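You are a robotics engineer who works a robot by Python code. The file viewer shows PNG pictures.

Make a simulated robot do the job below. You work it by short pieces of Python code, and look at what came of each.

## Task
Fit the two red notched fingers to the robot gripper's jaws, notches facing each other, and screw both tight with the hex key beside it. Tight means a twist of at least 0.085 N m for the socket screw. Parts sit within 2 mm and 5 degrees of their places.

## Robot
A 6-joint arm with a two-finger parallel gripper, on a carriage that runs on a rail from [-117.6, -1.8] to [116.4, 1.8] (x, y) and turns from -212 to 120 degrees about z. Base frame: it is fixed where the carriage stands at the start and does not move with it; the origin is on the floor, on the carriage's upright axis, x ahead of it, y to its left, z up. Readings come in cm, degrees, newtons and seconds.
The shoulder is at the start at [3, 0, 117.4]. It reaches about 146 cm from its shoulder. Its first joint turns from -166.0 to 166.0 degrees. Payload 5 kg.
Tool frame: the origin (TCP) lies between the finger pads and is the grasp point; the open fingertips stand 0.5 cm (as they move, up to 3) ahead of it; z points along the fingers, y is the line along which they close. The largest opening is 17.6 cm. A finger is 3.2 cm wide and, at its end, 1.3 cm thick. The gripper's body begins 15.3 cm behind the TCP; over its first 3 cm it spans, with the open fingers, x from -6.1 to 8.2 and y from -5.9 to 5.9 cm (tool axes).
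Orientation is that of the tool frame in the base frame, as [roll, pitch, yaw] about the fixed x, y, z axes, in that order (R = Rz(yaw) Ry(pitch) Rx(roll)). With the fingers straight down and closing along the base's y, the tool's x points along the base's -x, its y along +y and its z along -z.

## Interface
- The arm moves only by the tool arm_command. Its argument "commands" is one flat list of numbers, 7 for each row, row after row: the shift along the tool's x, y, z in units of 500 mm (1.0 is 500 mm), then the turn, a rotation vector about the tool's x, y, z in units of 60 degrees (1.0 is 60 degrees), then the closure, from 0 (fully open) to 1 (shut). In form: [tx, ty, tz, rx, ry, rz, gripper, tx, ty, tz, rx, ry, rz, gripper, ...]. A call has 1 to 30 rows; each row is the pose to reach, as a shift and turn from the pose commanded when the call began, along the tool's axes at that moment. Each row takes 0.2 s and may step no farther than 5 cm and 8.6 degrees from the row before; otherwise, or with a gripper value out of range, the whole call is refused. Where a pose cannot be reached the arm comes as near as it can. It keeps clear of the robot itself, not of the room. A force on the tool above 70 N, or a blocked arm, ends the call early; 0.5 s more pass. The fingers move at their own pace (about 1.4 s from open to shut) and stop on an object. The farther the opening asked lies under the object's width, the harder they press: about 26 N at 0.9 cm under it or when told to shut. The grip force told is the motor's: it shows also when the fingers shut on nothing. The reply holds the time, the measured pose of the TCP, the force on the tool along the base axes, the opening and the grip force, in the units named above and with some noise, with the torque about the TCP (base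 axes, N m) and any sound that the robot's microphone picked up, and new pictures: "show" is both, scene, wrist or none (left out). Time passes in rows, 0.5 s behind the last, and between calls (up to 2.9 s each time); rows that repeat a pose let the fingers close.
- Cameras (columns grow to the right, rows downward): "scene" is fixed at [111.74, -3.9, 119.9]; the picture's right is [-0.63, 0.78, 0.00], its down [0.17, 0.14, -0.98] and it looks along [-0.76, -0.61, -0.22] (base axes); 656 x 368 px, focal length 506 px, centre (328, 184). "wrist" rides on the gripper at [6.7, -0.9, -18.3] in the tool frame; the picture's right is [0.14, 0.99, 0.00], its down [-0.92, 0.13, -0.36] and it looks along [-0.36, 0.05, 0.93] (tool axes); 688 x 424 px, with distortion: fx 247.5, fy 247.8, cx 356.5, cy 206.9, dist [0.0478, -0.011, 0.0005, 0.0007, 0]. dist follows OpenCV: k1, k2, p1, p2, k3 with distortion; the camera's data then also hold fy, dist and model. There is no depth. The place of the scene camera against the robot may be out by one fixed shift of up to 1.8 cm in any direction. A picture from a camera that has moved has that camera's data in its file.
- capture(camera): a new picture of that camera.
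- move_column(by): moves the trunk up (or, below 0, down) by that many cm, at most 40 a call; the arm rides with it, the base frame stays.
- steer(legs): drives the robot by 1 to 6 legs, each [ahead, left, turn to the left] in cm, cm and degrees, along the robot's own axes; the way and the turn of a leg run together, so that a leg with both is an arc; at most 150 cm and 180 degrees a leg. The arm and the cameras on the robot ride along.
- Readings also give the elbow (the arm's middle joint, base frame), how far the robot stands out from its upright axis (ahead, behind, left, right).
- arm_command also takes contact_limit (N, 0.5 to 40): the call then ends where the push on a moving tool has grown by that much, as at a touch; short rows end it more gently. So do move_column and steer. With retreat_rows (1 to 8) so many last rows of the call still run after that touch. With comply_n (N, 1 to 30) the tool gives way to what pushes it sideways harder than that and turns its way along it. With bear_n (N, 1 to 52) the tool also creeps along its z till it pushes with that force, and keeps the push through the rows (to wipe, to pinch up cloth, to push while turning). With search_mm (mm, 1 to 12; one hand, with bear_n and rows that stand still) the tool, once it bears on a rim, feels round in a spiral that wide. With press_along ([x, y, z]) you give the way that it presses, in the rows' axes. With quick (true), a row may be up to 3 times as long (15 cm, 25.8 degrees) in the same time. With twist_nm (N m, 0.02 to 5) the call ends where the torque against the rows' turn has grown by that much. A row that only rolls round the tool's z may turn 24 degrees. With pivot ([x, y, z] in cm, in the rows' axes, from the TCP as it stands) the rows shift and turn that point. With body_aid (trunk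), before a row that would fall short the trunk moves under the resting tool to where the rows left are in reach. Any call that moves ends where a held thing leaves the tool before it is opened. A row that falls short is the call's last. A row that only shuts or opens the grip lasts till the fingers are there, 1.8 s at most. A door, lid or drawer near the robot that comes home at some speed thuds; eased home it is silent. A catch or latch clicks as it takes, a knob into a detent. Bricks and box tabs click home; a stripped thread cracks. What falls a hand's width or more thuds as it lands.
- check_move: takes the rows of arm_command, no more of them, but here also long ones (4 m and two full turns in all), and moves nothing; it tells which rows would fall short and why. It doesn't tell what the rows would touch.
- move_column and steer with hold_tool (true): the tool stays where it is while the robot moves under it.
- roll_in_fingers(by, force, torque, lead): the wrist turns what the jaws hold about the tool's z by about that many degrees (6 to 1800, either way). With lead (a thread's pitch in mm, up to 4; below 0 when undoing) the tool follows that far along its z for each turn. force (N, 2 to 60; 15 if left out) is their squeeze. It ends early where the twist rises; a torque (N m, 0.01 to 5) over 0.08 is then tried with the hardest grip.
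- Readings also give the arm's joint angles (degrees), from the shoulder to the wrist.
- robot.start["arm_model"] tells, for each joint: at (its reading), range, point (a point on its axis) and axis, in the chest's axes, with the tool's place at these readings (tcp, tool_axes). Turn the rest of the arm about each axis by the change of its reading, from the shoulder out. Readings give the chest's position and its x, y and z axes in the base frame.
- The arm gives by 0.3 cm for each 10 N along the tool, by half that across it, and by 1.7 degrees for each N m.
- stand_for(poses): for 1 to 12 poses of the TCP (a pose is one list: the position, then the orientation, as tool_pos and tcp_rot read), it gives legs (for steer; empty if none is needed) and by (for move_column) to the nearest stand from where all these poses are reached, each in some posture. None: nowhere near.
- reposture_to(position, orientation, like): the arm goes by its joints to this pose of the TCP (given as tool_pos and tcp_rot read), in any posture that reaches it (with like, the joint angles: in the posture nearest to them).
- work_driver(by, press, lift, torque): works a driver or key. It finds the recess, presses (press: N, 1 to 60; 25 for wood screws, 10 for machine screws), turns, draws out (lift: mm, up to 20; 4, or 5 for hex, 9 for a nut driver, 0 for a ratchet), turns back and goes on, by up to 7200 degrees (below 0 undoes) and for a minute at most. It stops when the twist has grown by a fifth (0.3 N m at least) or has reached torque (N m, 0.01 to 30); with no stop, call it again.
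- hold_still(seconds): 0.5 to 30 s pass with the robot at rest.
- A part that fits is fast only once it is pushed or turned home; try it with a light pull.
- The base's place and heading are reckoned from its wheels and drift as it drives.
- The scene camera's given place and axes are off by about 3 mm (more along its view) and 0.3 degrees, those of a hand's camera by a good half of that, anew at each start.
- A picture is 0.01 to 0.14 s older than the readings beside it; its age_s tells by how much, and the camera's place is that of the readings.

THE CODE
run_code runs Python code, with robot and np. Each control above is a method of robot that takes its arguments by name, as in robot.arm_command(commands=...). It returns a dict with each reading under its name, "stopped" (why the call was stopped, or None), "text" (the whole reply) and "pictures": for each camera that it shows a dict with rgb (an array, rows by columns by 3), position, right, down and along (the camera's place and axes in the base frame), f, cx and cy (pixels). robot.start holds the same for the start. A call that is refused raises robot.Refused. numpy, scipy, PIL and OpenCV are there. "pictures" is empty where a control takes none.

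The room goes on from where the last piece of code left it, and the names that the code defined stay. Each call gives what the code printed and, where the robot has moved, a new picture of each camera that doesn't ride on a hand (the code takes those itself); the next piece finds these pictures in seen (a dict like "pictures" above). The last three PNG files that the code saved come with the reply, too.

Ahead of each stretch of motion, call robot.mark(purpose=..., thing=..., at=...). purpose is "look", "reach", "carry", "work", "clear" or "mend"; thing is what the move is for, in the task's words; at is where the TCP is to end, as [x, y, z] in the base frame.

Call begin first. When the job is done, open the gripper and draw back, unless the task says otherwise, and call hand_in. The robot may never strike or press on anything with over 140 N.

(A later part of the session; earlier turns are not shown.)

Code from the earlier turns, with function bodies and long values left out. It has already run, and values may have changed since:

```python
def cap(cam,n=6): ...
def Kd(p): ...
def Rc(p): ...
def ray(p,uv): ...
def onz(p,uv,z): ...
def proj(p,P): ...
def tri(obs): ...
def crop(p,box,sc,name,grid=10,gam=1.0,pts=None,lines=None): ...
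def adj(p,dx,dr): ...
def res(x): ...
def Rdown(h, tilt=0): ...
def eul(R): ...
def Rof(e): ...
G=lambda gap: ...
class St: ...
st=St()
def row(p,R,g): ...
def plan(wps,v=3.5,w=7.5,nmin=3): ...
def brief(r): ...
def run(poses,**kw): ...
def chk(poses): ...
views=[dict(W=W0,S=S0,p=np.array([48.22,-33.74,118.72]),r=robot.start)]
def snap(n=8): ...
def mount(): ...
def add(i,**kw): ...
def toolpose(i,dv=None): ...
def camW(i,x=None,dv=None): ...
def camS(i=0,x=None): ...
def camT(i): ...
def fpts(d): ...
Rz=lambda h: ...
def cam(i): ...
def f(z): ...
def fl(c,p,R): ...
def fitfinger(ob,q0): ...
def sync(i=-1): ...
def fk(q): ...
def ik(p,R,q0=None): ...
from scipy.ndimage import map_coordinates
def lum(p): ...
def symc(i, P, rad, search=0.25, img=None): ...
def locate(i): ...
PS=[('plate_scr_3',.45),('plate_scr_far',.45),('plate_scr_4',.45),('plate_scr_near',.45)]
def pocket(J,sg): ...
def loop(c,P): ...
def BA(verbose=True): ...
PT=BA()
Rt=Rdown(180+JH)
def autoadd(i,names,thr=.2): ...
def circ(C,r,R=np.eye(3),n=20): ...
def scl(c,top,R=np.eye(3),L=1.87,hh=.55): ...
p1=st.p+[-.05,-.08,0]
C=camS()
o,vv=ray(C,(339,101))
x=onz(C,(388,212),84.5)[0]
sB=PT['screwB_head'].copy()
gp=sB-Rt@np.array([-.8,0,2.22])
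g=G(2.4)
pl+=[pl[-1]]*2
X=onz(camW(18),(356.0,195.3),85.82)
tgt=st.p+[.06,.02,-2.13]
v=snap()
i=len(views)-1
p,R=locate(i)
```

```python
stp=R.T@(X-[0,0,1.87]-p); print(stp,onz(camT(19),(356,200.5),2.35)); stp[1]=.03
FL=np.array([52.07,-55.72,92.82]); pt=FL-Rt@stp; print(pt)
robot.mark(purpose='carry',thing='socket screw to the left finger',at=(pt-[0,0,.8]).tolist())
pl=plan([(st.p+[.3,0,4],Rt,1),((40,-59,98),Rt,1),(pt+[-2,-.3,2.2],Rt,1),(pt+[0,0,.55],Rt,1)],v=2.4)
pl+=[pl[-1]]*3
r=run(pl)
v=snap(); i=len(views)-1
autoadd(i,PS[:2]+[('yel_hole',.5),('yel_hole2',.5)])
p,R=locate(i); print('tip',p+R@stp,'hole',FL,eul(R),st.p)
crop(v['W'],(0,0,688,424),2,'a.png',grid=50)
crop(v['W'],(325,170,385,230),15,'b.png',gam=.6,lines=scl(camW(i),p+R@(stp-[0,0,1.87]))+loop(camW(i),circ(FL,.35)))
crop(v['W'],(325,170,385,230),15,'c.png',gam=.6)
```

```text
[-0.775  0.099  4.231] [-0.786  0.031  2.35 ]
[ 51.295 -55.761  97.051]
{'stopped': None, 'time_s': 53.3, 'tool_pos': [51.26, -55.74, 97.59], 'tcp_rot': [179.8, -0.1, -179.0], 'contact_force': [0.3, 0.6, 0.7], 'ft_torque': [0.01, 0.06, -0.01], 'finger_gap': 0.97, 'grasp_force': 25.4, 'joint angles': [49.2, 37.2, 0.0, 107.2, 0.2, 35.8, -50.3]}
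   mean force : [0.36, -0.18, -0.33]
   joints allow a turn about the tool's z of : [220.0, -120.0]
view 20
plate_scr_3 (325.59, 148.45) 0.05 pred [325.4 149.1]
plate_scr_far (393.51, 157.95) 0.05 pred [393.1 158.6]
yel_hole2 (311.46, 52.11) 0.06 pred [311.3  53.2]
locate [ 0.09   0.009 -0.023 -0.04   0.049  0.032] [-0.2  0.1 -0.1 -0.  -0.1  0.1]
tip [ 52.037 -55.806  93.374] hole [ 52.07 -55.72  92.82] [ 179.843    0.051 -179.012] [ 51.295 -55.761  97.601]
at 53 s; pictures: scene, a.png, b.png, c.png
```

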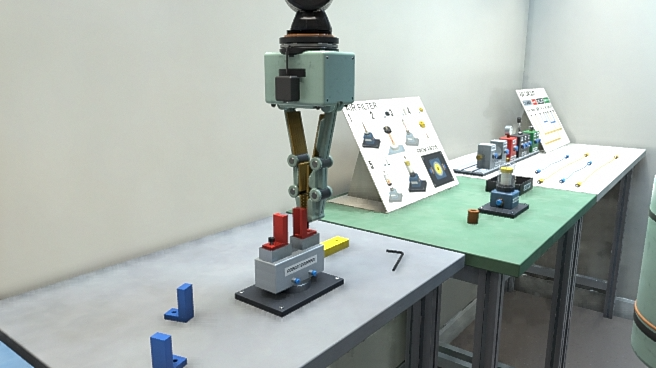

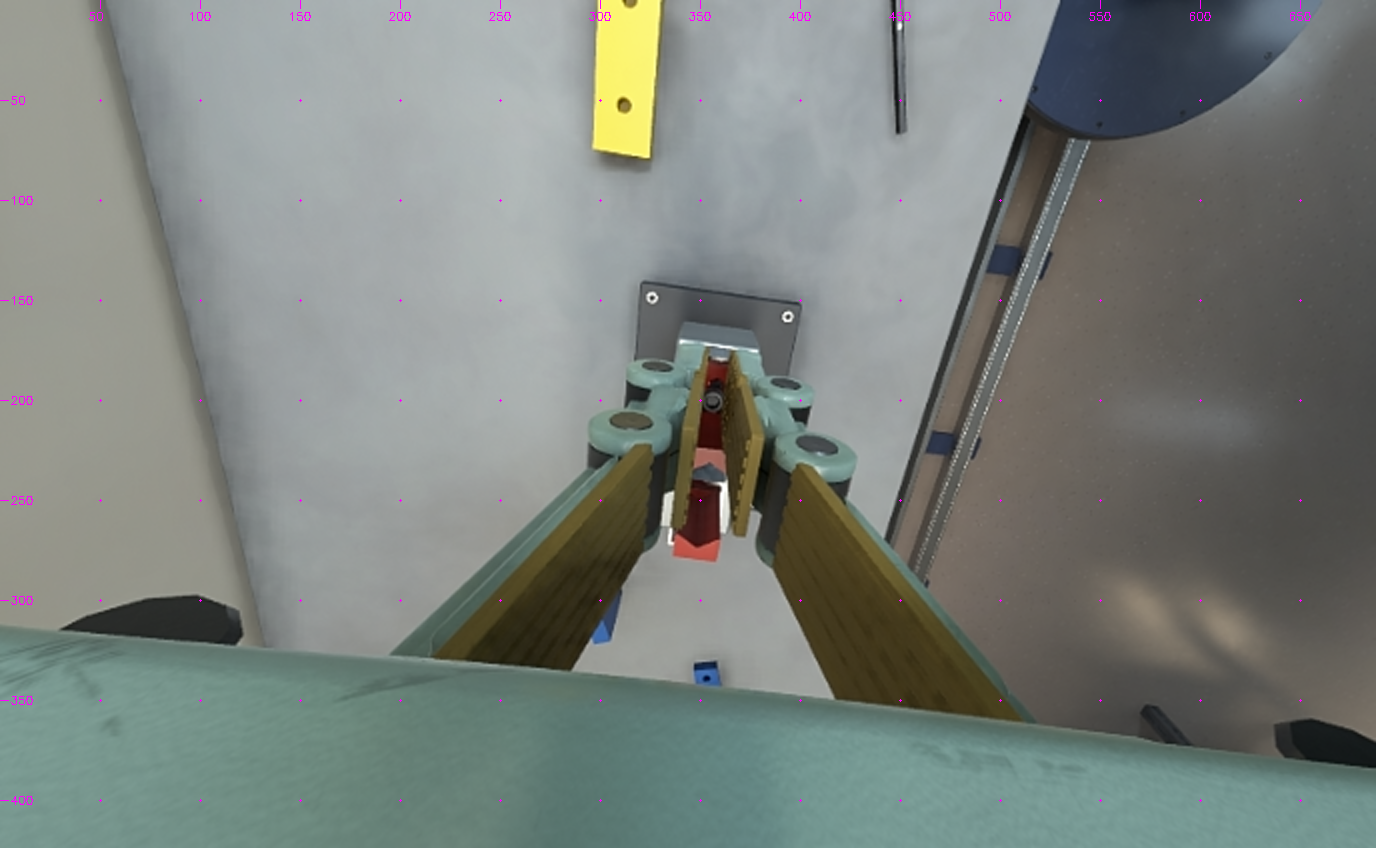

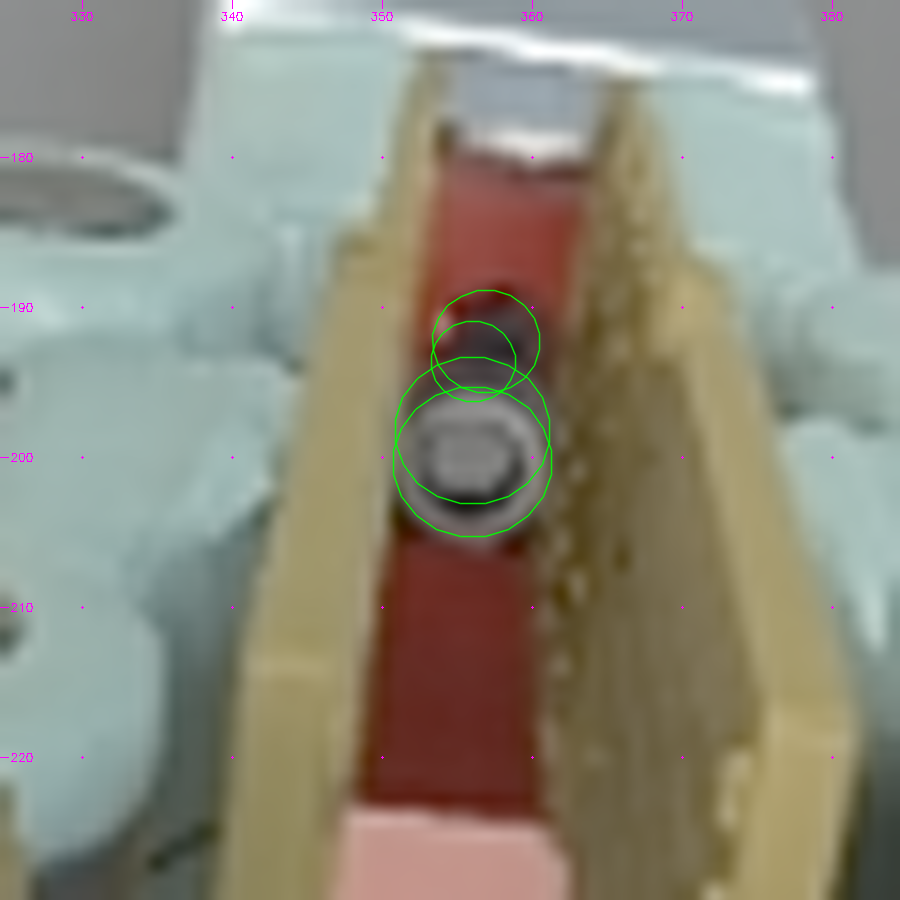

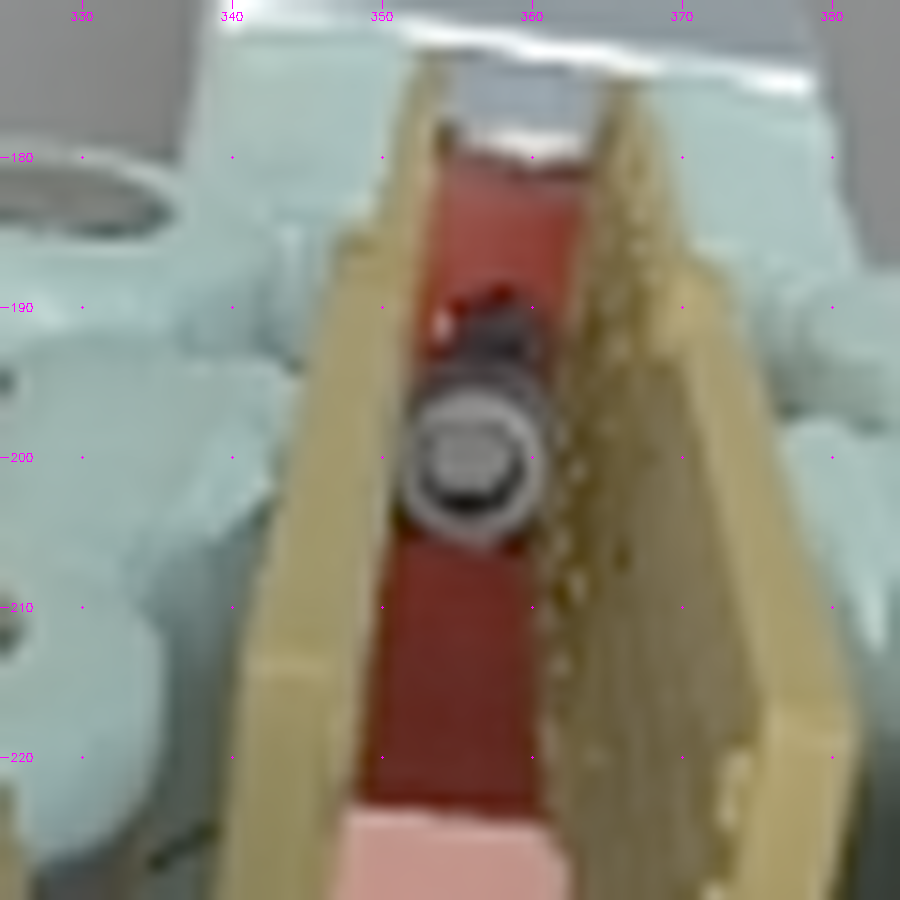

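```python
p0=st.p+[0,.035,0]
r=run([(p0+[0,0,-d],Rt,1) for d in (.15,.35,.5,.65,.8,.95,1.1,1.22,1.34,1.44,1.54,1.62,1.7)],contact_limit=4)
v=snap(); i=len(views)-1
autoadd(i,PS[:2]+[('yel_hole2',.5)])
p,R=locate(i); print('tip',p+R@stp,'hole',FL,eul(R),p,p0)
crop(v['W'],(325,170,385,230),15,'b.png',gam=.6,lines=scl(camW(i),p+R@(stp-[0,0,1.87]))+loop(camW(i),circ(FL,.35)))
```

```text
time_s: 55.8
tool_pos: [51.29, -55.75, 96.19]
tcp_rot: [179.8, -0.1, -179.0]
contact_force: [-0.2, 0.1, 0.7]
ft_torque: [0.04, 0.02, -0.01]
finger_gap: 0.97
grasp_force: 25.0
joint angles: [49.2, 38.0, 0.0, 107.6, 0.2, 34.6, -50.2]
elbow: [31.5, -32.95, 165.93]
joints allow a turn about the tool's z of: [220.0, -120.0]
trunk travel left (down, up): [-14.1, 20.9]
robot x, y, heading: [0.11, -0.17, -0.0]
stands out: [139.6, 140.8, 33.9, 63.1]
chest position: [-0.01, -0.02, 117.45]
chest axes: [[1.0, 0.0, 0.0], [0.0, 1.0, 0.0], [0.0, 0.0, 1.0]]
stopped in row 10: the force on the tool changed by as much as was asked; the commanded pose now lies on the row's line, as far along as the tool got
{'stopped': "stopped in row 10: the force on the tool changed by as much as was asked; the commanded pose now lies on the row's line, as far along as the tool got", 'time_s': 55.8, 'tool_pos': [51.29, -55.75, 96.19], 'tcp_rot': [179.8, -0.1, -179.0], 'contact_force': [-0.2, 0.1, 0.7], 'ft_torque': [0.04, 0.02, -0.01], 'finger_gap': 0.97, 'grasp_force': 25.0, 'joint angles': [49.2, 38.0, 0.0, 107.6, 0.2, 34.6, -50.2]}
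   joints allow a turn about the tool's z of : [220.0, -120.0]
   stopped in row 10 : the force on the tool changed by as much as was asked; the commanded pose now lies on the row's line, as far along as the tool got
view 21
plate_scr_3 (323.26, 150.1) 0.04 pred [323.1 151.4]
plate_scr_far (393.82, 160.01) 0.04 pred [393.7 161.2]
yel_hole2 (308.05, 49.29) 0.04 pred [307.7  51. ]
locate [ 0.137 -0.002 -0.021 -0.001  0.019  0.062] [ 0.1  0.1 -0.1  0.1 -0.1  0.1]
tip [ 52.025 -55.703  92.006] hole [ 52.07 -55.72  92.82] [ 179.809   -0.002 -179.044] [ 51.251 -55.76   96.237] [ 51.295 -55.726  97.601]
at 56 s; pictures: scene, b.png
```

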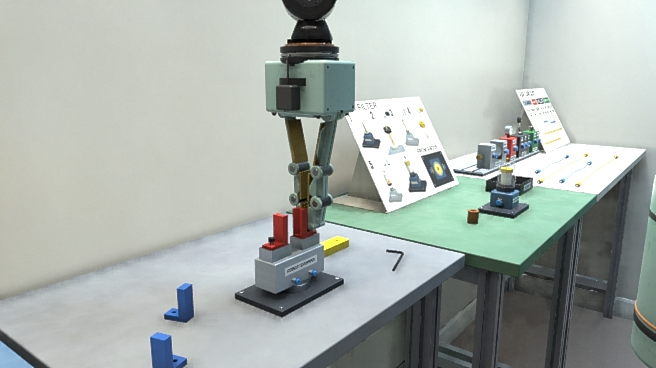

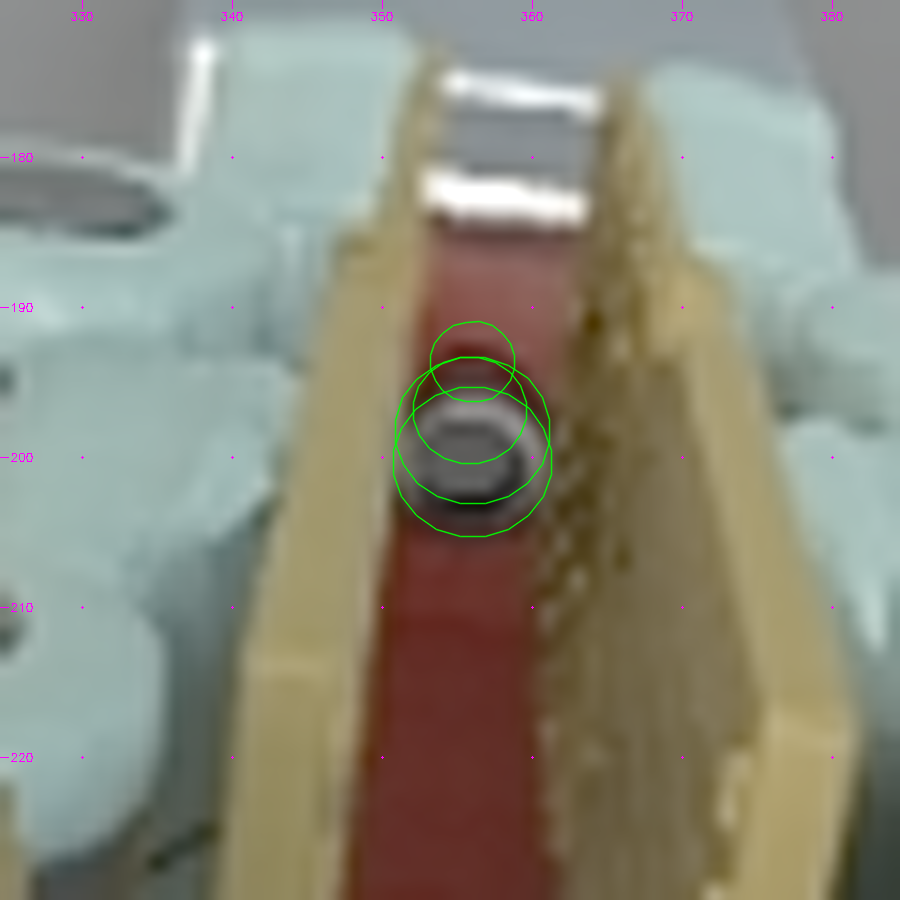

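```python
st.p=np.array([p0[0],p0[1],96.22])
def bar(c,A,B,n=12,half=None,wcm=.55):
    L=lum(c); out=[]; A=np.array(A,float);B=np.array(B,float)
    for t in np.linspace(0,1,n):
        P=A+(B-A)*t; u=proj(c,[P,P+(B-A)/np.linalg.norm(B-A)*.1]); d=u[1]-u[0]; d/=np.linalg.norm(d); nn=np.array([-d[1],d[0]])
        wpx=wcm*c['f']/((P-c['position'])@c['along']); h=half or wpx/2+3
        s=np.arange(-h,h+.01,.1); pr=np.mean([map_coordinates(L,[(u[0]+k*d)[1]+s*nn[1],(u[0]+k*d)[0]+s*nn[0]],order=1,mode='nearest') for k in (-1,0,1)],0)
        def edge(pr,s):
            bg=np.median(pr[:8]); m=len(pr); lo=pr.min(); k=np.argmax(pr<bg-.35*(bg-lo)); lo=pr[k:k+15].min(); k=np.argmax(pr<(bg+lo)/2); return s[k]
        a=edge(pr,s); b=edge(pr[::-1],s[::-1])
        out.append((u[0]+nn*(a+b)/2,(b-a),u[0]+nn*a,u[0]+nn*b))
    return out
ZK=84.17
c=camW(12); K0=np.array([30.2,-50.6,ZK]); KT=np.array([38.83,-47.39,ZK]); KS=np.array([31.35,-53.6,ZK])
for i in (12,13,20):
    c=camW(i); b=bar(c,K0+(KT-K0)*(.15 if i!=20 else .6),K0+(KT-K0)*.95); P=np.array([onz(c,x[0],ZK) for x in b]); w=[np.linalg.norm(onz(c,x[2],ZK)-onz(c,x[3],ZK)) for x in b]
    m=P.mean(0); d=np.linalg.svd(P-m)[2][0]; d*=np.sign(d[0]); print(i,m,np.degrees(np.arctan2(d[1],d[0])),np.median(w), 'y at x=33',m[1]+(33-m[0])*d[1]/d[0])
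    if i==12: km,kd=m,d
c=camW(12); KT=onz(c,(390.8,135),ZK); KS=onz(c,(334.7,25.4),ZK); KT=km+kd*((KT-km)@kd); K0=km+kd*((KS-km)@kd)
print(KT,KS,K0,np.linalg.norm(KT-K0),np.linalg.norm(KS-K0))
KH=np.degrees(np.arctan2(kd[1],kd[0])); AL=35
Rp=Rdown(KH+180,-AL); print(Rp)
corner=np.array([1.6,0,2.88]); PIN=KT-kd*6.0
pp=np.r_[PIN[:2],83.93]-Rp@corner; print('pick',pp,ik(pp,Rp))
ktip=Rp.T@(KT-pp); print(ktip)
YH=PT['yel_hole'].copy()
for H in (250,270,290):
    Ri=Rdown(H,90-AL); pi_=YH+[0,0,-1]-Ri@ktip; print(H,Ri@Rp.T@kd,pi_,ik(pi_,Ri))
pl=plan([(st.p+[-.4,0,2],Rt,G(2.4)),((44,-53.5,98.5),Rdown(187,-10),G(2.4)),(pp+[1,0,5.5],Rdown(KH+180,-AL+3),G(2.2)),(pp+[0,0,1.6],Rp,G(2.0))],v=2.5,w=4)
for a in pl: print(a[0],ik(a[0],a[1]).round(0))
chk(pl)
```

```text
12 [ 34.924 -48.753  84.17 ] 19.785045137429677 0.586380403986769 y at x=33 -49.444462400692004
13 [ 34.927 -48.762  84.17 ] 19.67705877480637 0.5861180963287671 y at x=33 -49.45058216957507
20 [ 36.883 -48.085  84.17 ] 20.876192776039755 0.5922495067398001 y at x=33 -49.5655398794683
[ 38.895 -47.324  84.17 ] [ 31.33  -53.563  84.17 ] [ 30.209 -50.448  84.17 ] 9.230942519839326 3.3104210258650766
[[-0.771 -0.338  0.54 ]
 [-0.277  0.941  0.194]
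 [-0.574  0.    -0.819]]
pick [ 32.928 -49.47   87.207] [  77.917   44.14   130.692   75.18    36.009 -171.268]
[-3.453 -0.     6.125]
250 [-0.  0. -1.] [ 36.724 -59.591  90.809] [  38.237   48.57   133.076 -109.32    55.53     1.894]
270 [-0.  0. -1.] [ 35.686 -59.408  90.809] [  44.479   48.887  143.964 -139.617   64.435   10.129]
290 [-0. -0. -1.] [ 34.647 -59.591  90.809] [  56.659   50.202  150.183 -168.711   74.929    4.77 ]
[ 51.233 -55.726  97.119] [ 49.  37. 108.  -0.  35. -50.]
[ 50.873 -55.726  98.227] [ 49.  36. 108.   0.  36. -50.]
[ 49.146 -55.268  98.392] [ 51.  35. 111.   5.  32. -59.]
[ 46.341 -54.328  98.477] [ 54.  33. 116.  13.  28. -70.]
[ 43.88  -53.457  98.499] [ 57.  32. 120.  21.  26. -83.]
[ 41.967 -52.696  98.289] [ 60.  31. 122.  31.  25. -97.]
[ 40.098 -51.866  97.741] [  63.   31.  125.   41.   25. -112.]
[ 38.334 -51.049  96.909] [  66.   32.  127.   50.   27. -126.]
[ 36.732 -50.327  95.845] [  69.   33.  129.   58.   29. -138.]
[ 35.352 -49.782  94.602] [  72.   35.  130.   63.   31. -148.]
[ 34.252 -49.495  93.234] [  75.   37.  131.   67.   34. -157.]
[ 33.466 -49.47   91.47 ] [  77.   39.  131.   69.   36. -163.]
[ 33.081 -49.47   89.719] [  77.   41.  131.   72.   36. -167.]
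[ 32.928 -49.47   88.807] [  78.   43.  131.   73.   36. -169.]
every row is in reach
at 56 s; pictures: scene
```

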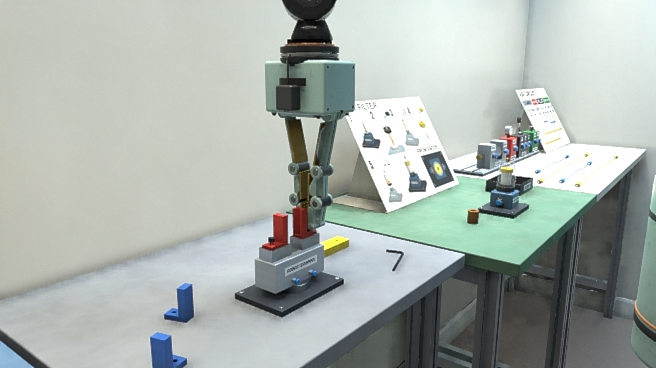

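```python
for AL in (35,40,45):
    Rp=Rdown(KH,AL); corner=np.array([-1.6,0,2.88]); pp=np.r_[PIN[:2],83.93]-Rp@corner; ktip=Rp.T@(KT-pp)
    print(AL,'pick',pp,ik(pp,Rp,[78,44,130,75,36,9]).round(0),ktip)
    for h in (330,345,360):
        Ri=Rdown(h-180,-(90-AL)); pi_=YH+[0,0,-1]-Ri@ktip; print('  ',h,Ri@Rp.T@kd,pi_,ik(pi_,Ri,[80,44,130,90,50,-150]).round(0),'wrist',(pi_-33.3*Ri[:,2]).round(0))
```

```text
35 pick [ 32.928 -49.47   87.207] [ 78.  44. 131.  75.  36.   9.] [3.453 0.    6.125]
   330 [ 0. -0. -1.] [ 33.056 -60.927  90.809] [  82.   49.  142.  133.   62. -189.] wrist [  9. -47. 110.]
   345 [ 0.  0. -1.] [ 32.752 -61.659  90.809] [  86.   49.  133.  110.   56. -182.] wrist [  6. -55. 110.]
   360 [ 0.  0. -1.] [ 32.649 -62.445  90.809] [  88.   50.  124.   87.   55. -172.] wrist [  5. -62. 110.]
40 pick [ 32.661 -49.567  87.165] [ 80.  46. 130.  75.  41.   6.] [3.151 0.    6.553]
   330 [ 0.  0. -1.] [ 33.092 -60.948  91.094] [  81.   46.  141.  133.   54. -186.] wrist [ 11. -48. 112.]
   345 [ 0. -0. -1.] [ 32.793 -61.67   91.094] [  85.   46.  133.  109.   50. -178.] wrist [  8. -55. 112.]
   360 [ 0.  0. -1.] [ 32.691 -62.445  91.094] [  86.   47.  124.   86.   50. -168.] wrist [  7. -62. 112.]
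45 pick [ 32.398 -49.661  87.098] [ 83.  48. 129.  75.  46.   4.] [2.812 0.    6.953]
   330 [ 0. -0. -1.] [ 33.15  -60.981  91.373] [  79.   43.  139.  133.   46. -182.] wrist [ 13. -49. 115.]
   345 [ 0. -0. -1.] [ 32.858 -61.687  91.373] [  83.   43.  132.  108.   43. -174.] wrist [ 10. -56. 115.]
   360 [ 0.  0. -1.] [ 32.758 -62.445  91.373] [  84.   45.  124.   84.   45. -164.] wrist [  9. -62. 115.]
at 56 s; pictures: none, as the robot has not moved
```

```python
AL=45; Rp=Rdown(KH,AL); corner=np.array([-1.6,0,2.88]); pp=np.r_[PIN[:2],83.93]-Rp@corner
g=G(2.4)
qa=ik(st.p+[-3,0,2],Rt); qb=ik(pp+[0,0,4],Rp,[83,48,129,75,46,4])
wp=[(st.p+[-.6,0,1.3],Rt,g),(st.p+[-3,0,2],Rt,g)]+[(*fk(qa+(qb-qa)*t),G(2.4-.4*t)) for t in np.linspace(0,1,7)[1:]]+[(pp+[0,0,1.3],Rp,G(2.0))]
pl=plan(wp,v=2.0,w=8); pl+=[pl[-1]]*2
print(len(pl)); print(np.array([a[0] for a in pl]).round(1)[::3]); chk(pl)
robot.mark(purpose='clear',thing='socket screw in the left finger',at=(st.p+[-3,0,2]).tolist())
r=run([(st.p,Rt,g)])
robot.mark(purpose='reach',thing='hex key',at=pp.tolist())
pl=plan(wp,v=2.0,w=8); pl+=[pl[-1]]*2
r=run(pl)
v=snap(); i=len(views)-1
autoadd(i,[PS[1],('yel_hole',.5),('yel_hole2',.5)])
p,R=locate(i); print(p,eul(R),st.p,eul(st.R),'corner',p+R@corner,PIN)
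crop(v['W'],(0,0,688,424),2,'a.png',grid=50)
crop(v['W'],(310,130,410,260),8,'b.png',gam=.8,lines=[tuple(proj(camW(i),[K0,KT]))])
crop(v['S'],(350,190,470,290),9,'c.png',pts=proj(camS(i),[p+R@(corner+[0,s,0]) for s in (-1,1)]))
```

```text
28
[[ 51.2 -55.7  96.8]
 [ 47.  -55.5  97.9]
 [ 42.9 -52.6  95. ]
 [ 39.8 -50.3  93.3]
 [ 37.7 -48.5  92.2]
 [ 36.2 -47.6  91.6]
 [ 34.9 -47.8  91.4]
 [ 33.1 -49.   91.2]
 [ 32.4 -49.7  89.3]
 [ 32.4 -49.7  88.4]]
every row is in reach
{'stopped': None, 'time_s': 56.6, 'tool_pos': [51.3, -55.75, 96.18], 'tcp_rot': [179.8, -0.1, -179.0], 'contact_force': [-0.1, -0.1, -0.1], 'ft_torque': [0.02, -0.01, 0.04], 'finger_gap': 2.37, 'grasp_force': 0.1, 'joint angles': [49.2, 38.0, 0.0, 107.6, 0.2, 34.6, -50.2]}
   mean force : [-0.31, -0.24, 0.14]
   joints allow a turn about the tool's z of : [220.0, -120.0]
{'stopped': None, 'time_s': 62.4, 'tool_pos': [32.31, -49.75, 88.55], 'tcp_rot': [-179.7, -45.1, 19.6], 'contact_force': [-0.2, 0.3, 0.7], 'ft_torque': [0.01, 0.02, 0.0], 'finger_gap': 2.09, 'grasp_force': 0.1, 'joint angles': [82.9, 46.8, 0.0, 129.2, 73.5, 46.1, 5.5]}
   mean force : [0.28, 0.26, -0.18]
   joints allow a turn about the tool's z of : [160.0, -170.0]
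view 22
plate_scr_far (431.3, 100.94) 0.32 pred [433.5 101.8]
yel_hole (498.83, 246.27) 0.01 pred [501.5 246.9]
yel_hole2 (507.44, 205.8) 0.01 pred [510.2 206.7]
locate [ 0.009 -0.193  0.075  0.039  0.009 -0.052] [ 0.1 -0.2  0.3  0.3]
[ 32.285 -49.718  88.532] [-179.904  -45.081   19.716] [ 32.398 -49.661  88.398] [180.    -45.     19.785] corner [ 33.139 -49.406  85.365] [ 33.249 -49.355  84.17 ]
at 62 s; pictures: scene, a.png, b.png, c.png
```

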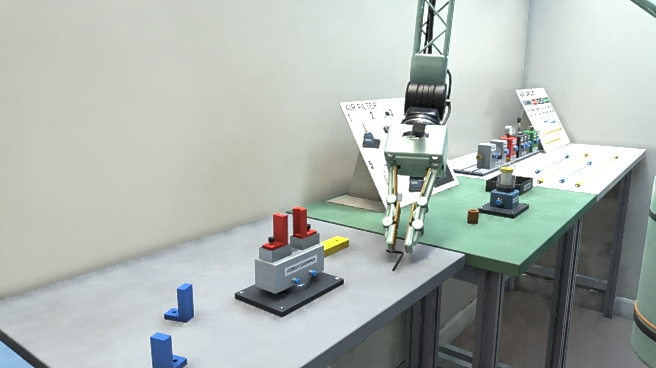

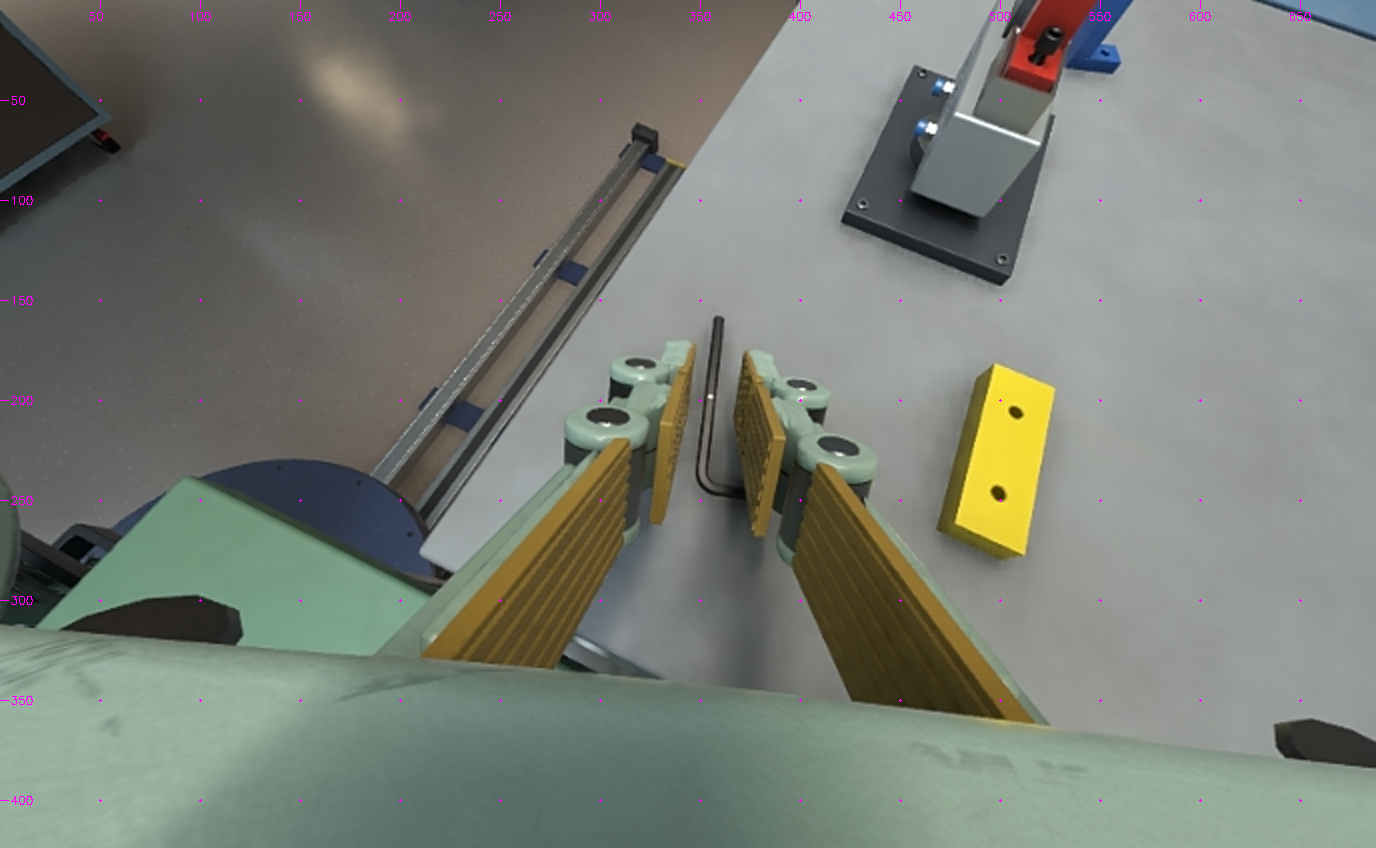

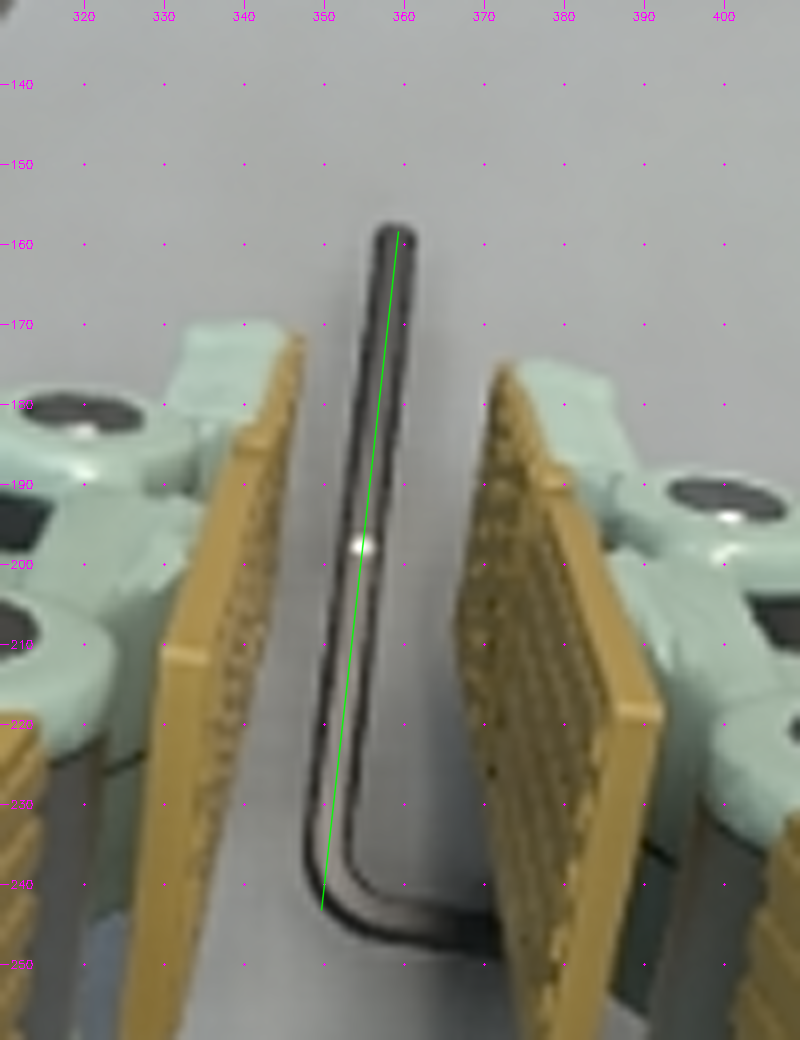

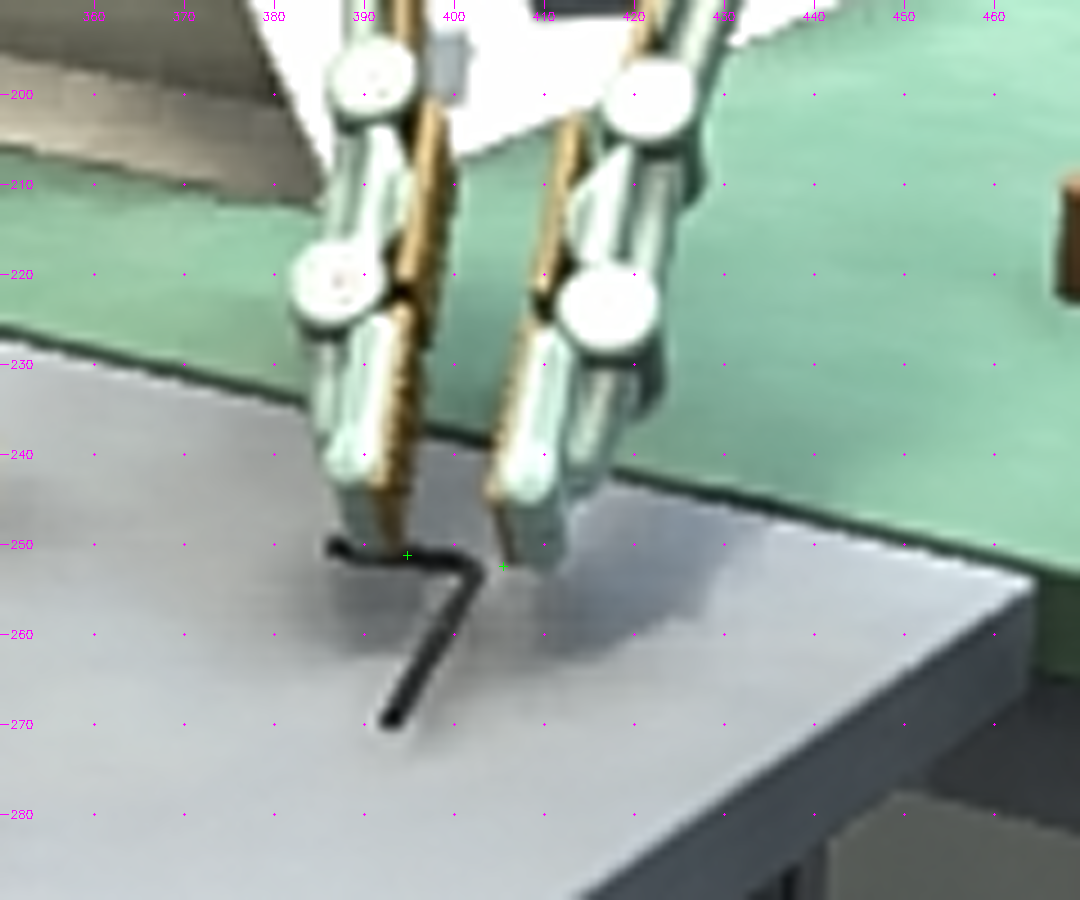

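```python
p0=st.p.copy()
r=run([(p0+[0,0,-d],Rp,G(1.4)) for d in (.3,.6,.9,1.1,1.22,1.32,1.42,1.52,1.62,1.72)],contact_limit=3)
print('corner',np.array(r['tool_pos'])+Rof(r['tcp_rot'])@corner)
assert r['stopped']
st.p=np.r_[p0[:2],r['tool_pos'][2]]
r=run([(st.p,Rp,1.0)])
v=snap(); i=len(views)-1
autoadd(i,[('yel_hole',.5),('yel_hole2',.5)])
p,R=locate(i); print(p,eul(R),st.p,'corner',p+R@corner,PIN)
PICK=dict(p=p,R=R,cmd=st.p.copy(),i=i)
crop(v['W'],(310,130,410,260),8,'b.png',gam=.8,lines=[tuple(proj(camW(i),[K0,KT]))])
crop(v['S'],(370,220,440,285),14,'c.png')
crop(v['W'],(490,0,570,70),12,'a.png',gam=.7)
```

```text
time_s: 64.7
tool_pos: [32.4, -49.74, 87.11]
tcp_rot: [-179.7, -45.1, 19.6]
contact_force: [0.2, 0.2, -0.1]
ft_torque: [0.01, -0.01, -0.02]
finger_gap: 1.36
grasp_force: 0.0
joint angles: [82.9, 48.2, 0.0, 129.0, 74.6, 45.8, 3.9]
elbow: [9.35, -51.01, 157.47]
joints allow a turn about the tool's z of: [170.0, -170.0]
trunk travel left (down, up): [-14.1, 20.9]
robot x, y, heading: [0.11, -0.17, -0.0]
stands out: [139.6, 140.8, 33.9, 63.8]
chest position: [-0.01, -0.02, 117.45]
chest axes: [[1.0, 0.0, 0.0], [0.0, 1.0, 0.0], [0.0, 0.0, 1.0]]
stopped in row 9: the force on the tool changed by as much as was asked; the commanded pose now lies on the row's line, as far along as the tool got
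{'stopped': "stopped in row 9: the force on the tool changed by as much as was asked; the commanded pose now lies on the row's line, as far along as the tool got", 'time_s': 64.7, 'tool_pos': [32.4, -49.74, 87.11], 'tcp_rot': [-179.7, -45.1, 19.6], 'contact_force': [0.2, 0.2, -0.1], 'ft_torque': [0.01, -0.01, -0.02], 'finger_gap': 1.36, 'grasp_force': 0.0, 'joint angles': [82.9, 48.2, 0.0, 129.0, 74.6, 45.8, 3.9]}
   joints allow a turn about the tool's z of : [170.0, -170.0]
   stopped in row 9 : the force on the tool changed by as much as was asked; the commanded pose now lies on the row's line, as far along as the tool got
corner [ 33.253 -49.42   83.944]
{'stopped': None, 'time_s': 65.5, 'tool_pos': [32.4, -49.74, 87.11], 'tcp_rot': [-179.7, -45.1, 19.6], 'contact_force': [0.1, -0.6, 0.0], 'ft_torque': [0.01, 0.0, 0.02], 'finger_gap': 0.61, 'grasp_force': 24.5, 'joint angles': [82.9, 48.2, 0.0, 129.0, 74.6, 45.8, 3.9]}
   mean force : [0.01, -0.04, -0.14]
   joints allow a turn about the tool's z of : [170.0, -170.0]
view 23
yel_hole (509.31, 242.53) 0.02 pred [510.7 242.7]
yel_hole2 (517.84, 199.9) 0.01 pred [519.1 200.6]
locate [ 0.033 -0.121  0.002  0.069  0.033  0.01 ] [ 0.1 -0.2  0.1  0.3]
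[ 32.342 -49.716  87.122] [-179.881  -45.093   19.638] [ 32.398 -49.661  87.11 ] corner [ 33.197 -49.404  83.956] [ 33.249 -49.355  84.17 ]
at 66 s; pictures: scene, b.png, c.png, a.png
```

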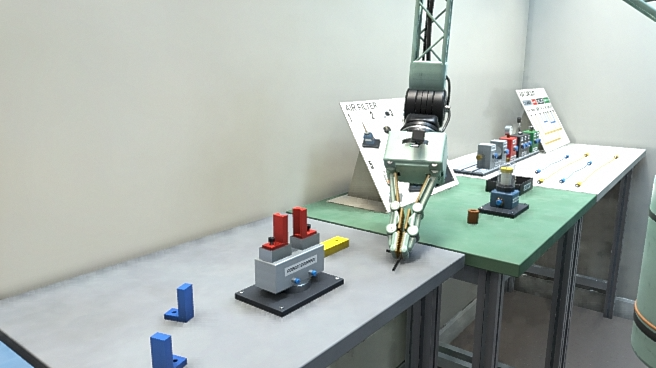

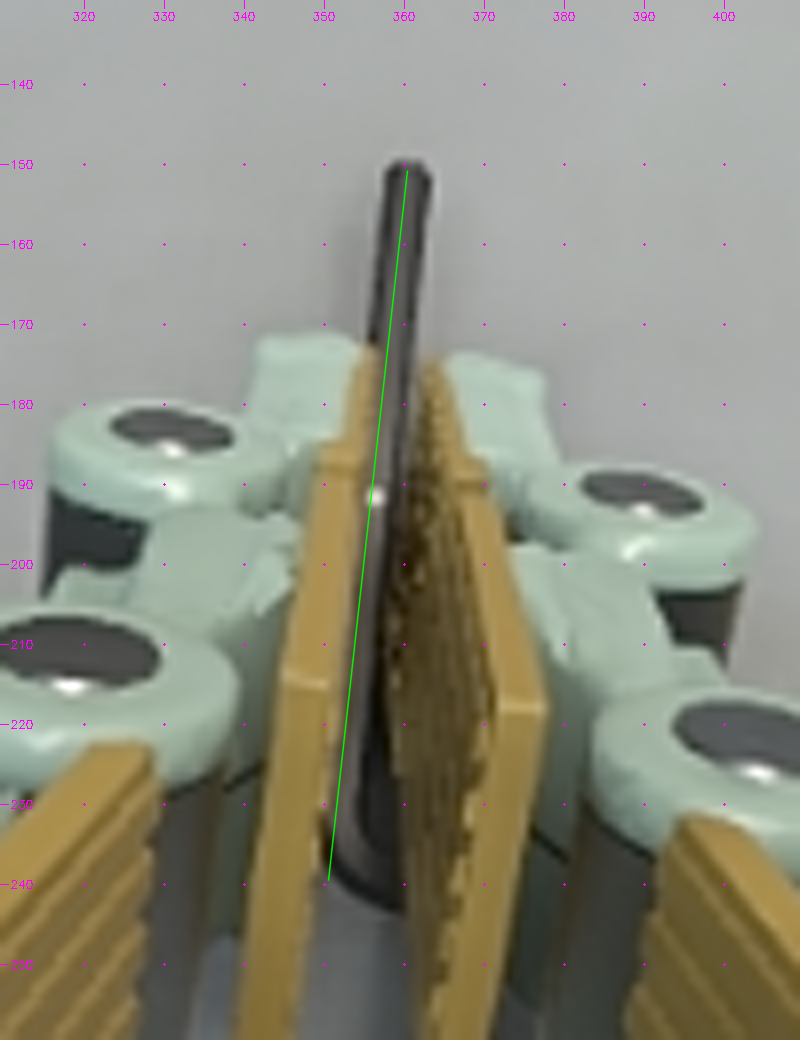

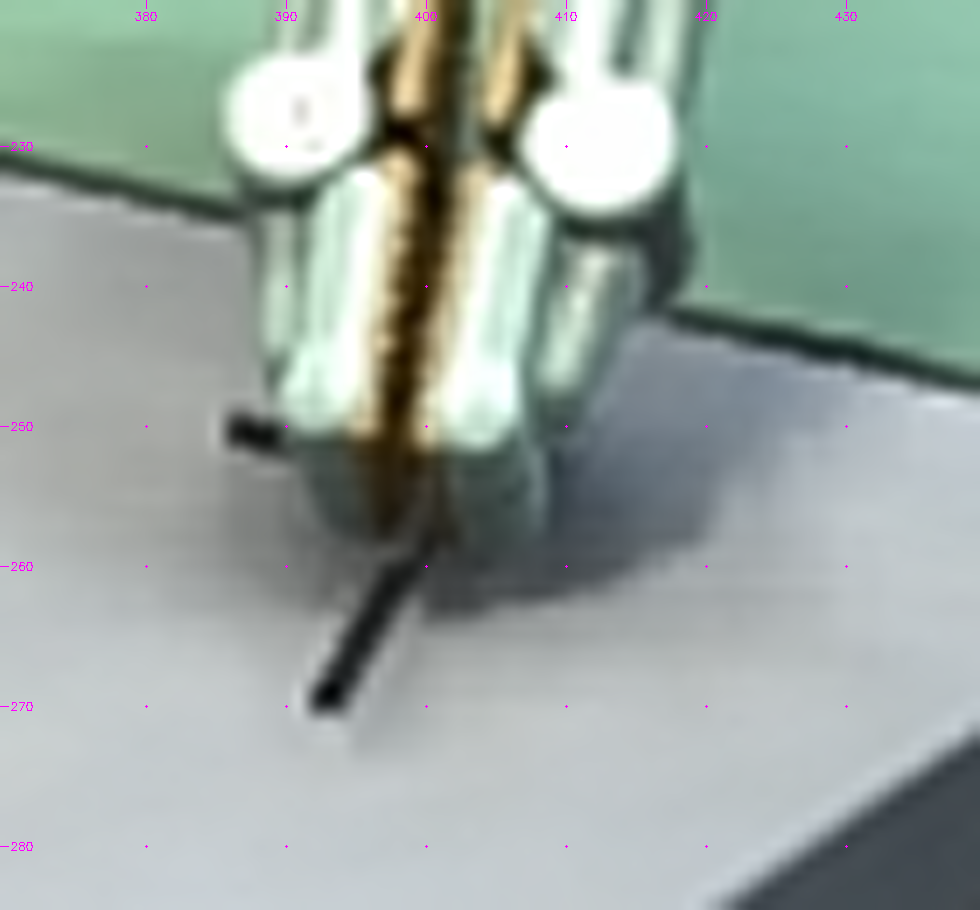

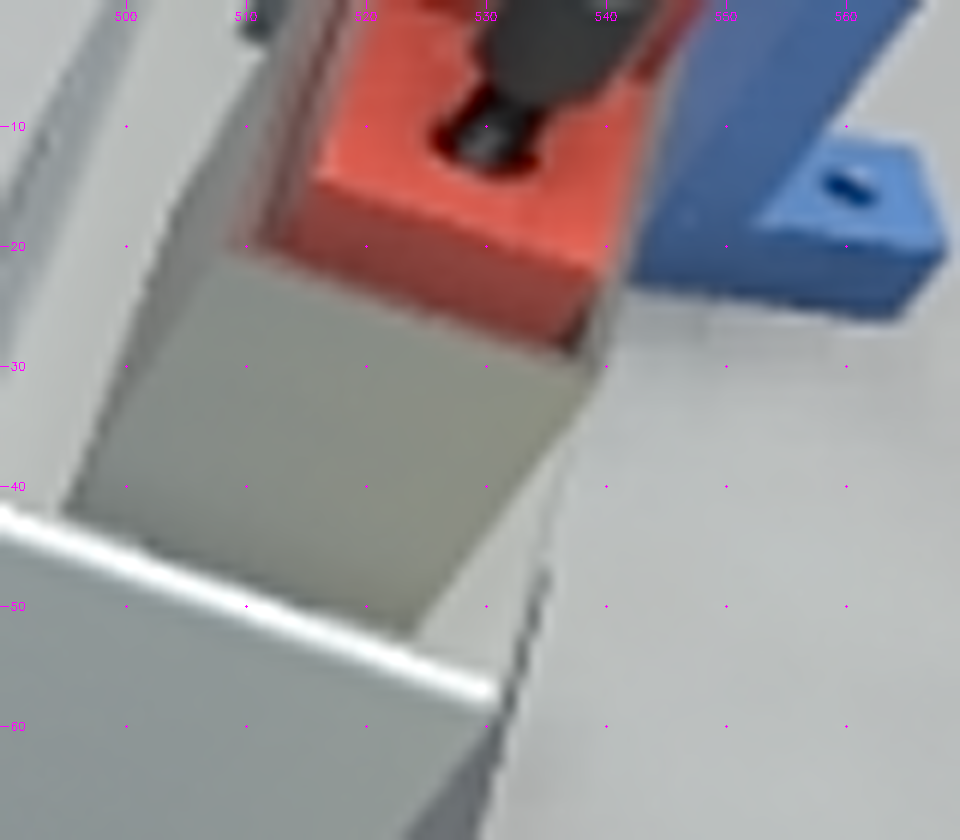

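```python
ktip=R.T@(KT-p); ktip[1]=.02; kdir=R.T@kd; kdir[1]=0; kdir/=np.linalg.norm(kdir); print(ktip,kdir)
Ri=Rdown(183,-45); ph=YH+[0,0,.7]-Ri@ktip
qa=ik(st.p+[0,0,3],Rp); qb=ik(ph+[0,0,1.2],Ri,[84,45,124,84,45,-164]); print(qa,qb,ik(ph-[0,0,2],Ri,qb))
wp=[(st.p+[0,0,3],Rp,1)]+[(*fk(qa+(qb-qa)*t),1) for t in np.linspace(0,1,7)[1:]]+[(ph,Ri,1)]
pl=plan(wp,v=1.5,w=8); pl+=[pl[-1]]*2
print(len(pl)); T=np.array([a[0]+a[1]@ktip for a in pl]); print(T.round(1)[::3]); assert T[4:,2].min()>86; chk(pl)
robot.mark(purpose='carry',thing='hex key into the yellow block, to grip it from behind',at=(ph-[0,0,1.7]).tolist())
r=run(pl)
v=snap(); i=len(views)-1
autoadd(i,[PS[0],('yel_hole2',.5)])
p,R=locate(i); print(p,eul(R),st.p,'tip',p+R@ktip,YH)
kl=lambda c,p,R:[tuple(proj(c,[p+R@ktip,p+R@(ktip-kdir*9.23)])),tuple(proj(c,[p+R@(ktip-kdir*9.23+[0,3.3,0]),p+R@(ktip-kdir*9.23)]))]
crop(v['W'],(0,0,688,424),2,'a.png',grid=50)
crop(v['W'],(330,125,390,195),14,'b.png',gam=.8,lines=kl(camW(i),p,R)+loop(camW(i),circ(YH,.34)))
crop(v['S'],(300,170,380,260),11,'c.png',lines=kl(camS(i),p,R))
```

```text
[2.834 0.02  7.025] [0.706 0.    0.708]
[ 82.827  45.144 129.533  72.364  46.389   7.182] [  84.428   42.763  121.964   77.571   46.33  -158.669] [  84.428   45.639  121.889   80.22    45.79  -162.486]
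28
[[ 39.  -47.3  84.8]
 [ 38.9 -47.3  87.3]
 [ 38.4 -48.7  87.4]
 [ 37.8 -50.2  87.2]
 [ 37.1 -52.   86.9]
 [ 36.4 -54.3  86.7]
 [ 36.  -57.1  86.6]
 [ 35.7 -60.3  87. ]
 [ 35.7 -62.4  86.8]
 [ 35.7 -62.4  86.2]]
every row is in reach
{'stopped': None, 'time_s': 71.3, 'tool_pos': [32.71, -62.71, 93.09], 'tcp_rot': [179.9, 45.0, -177.2], 'contact_force': [-0.1, 0.0, 0.7], 'ft_torque': [0.01, -0.01, 0.02], 'finger_gap': 0.61, 'grasp_force': 23.7, 'joint angles': [84.5, 43.9, 0.0, 121.9, 78.7, 46.2, -160.0]}
   mean force : [0.1, 0.08, -0.48]
   joints allow a turn about the tool's z of : [330.0, -10.0]
view 24
plate_scr_3 (361.83, 201.96) 0.41 pred [363.1 202.5]
yel_hole2 (358.32, 168.63) 0.5 pred [356.  169.4]
locate [ 0.091 -0.024  0.036  0.003  0.095  0.033] []
[ 32.619 -62.686  93.054] [ 179.915   45.136 -177.237] [ 32.727 -62.62   93.139] tip [ 35.594 -62.512  86.09 ] [ 35.686 -62.445  85.468]
at 71 s; pictures: scene, a.png, b.png, c.png
```

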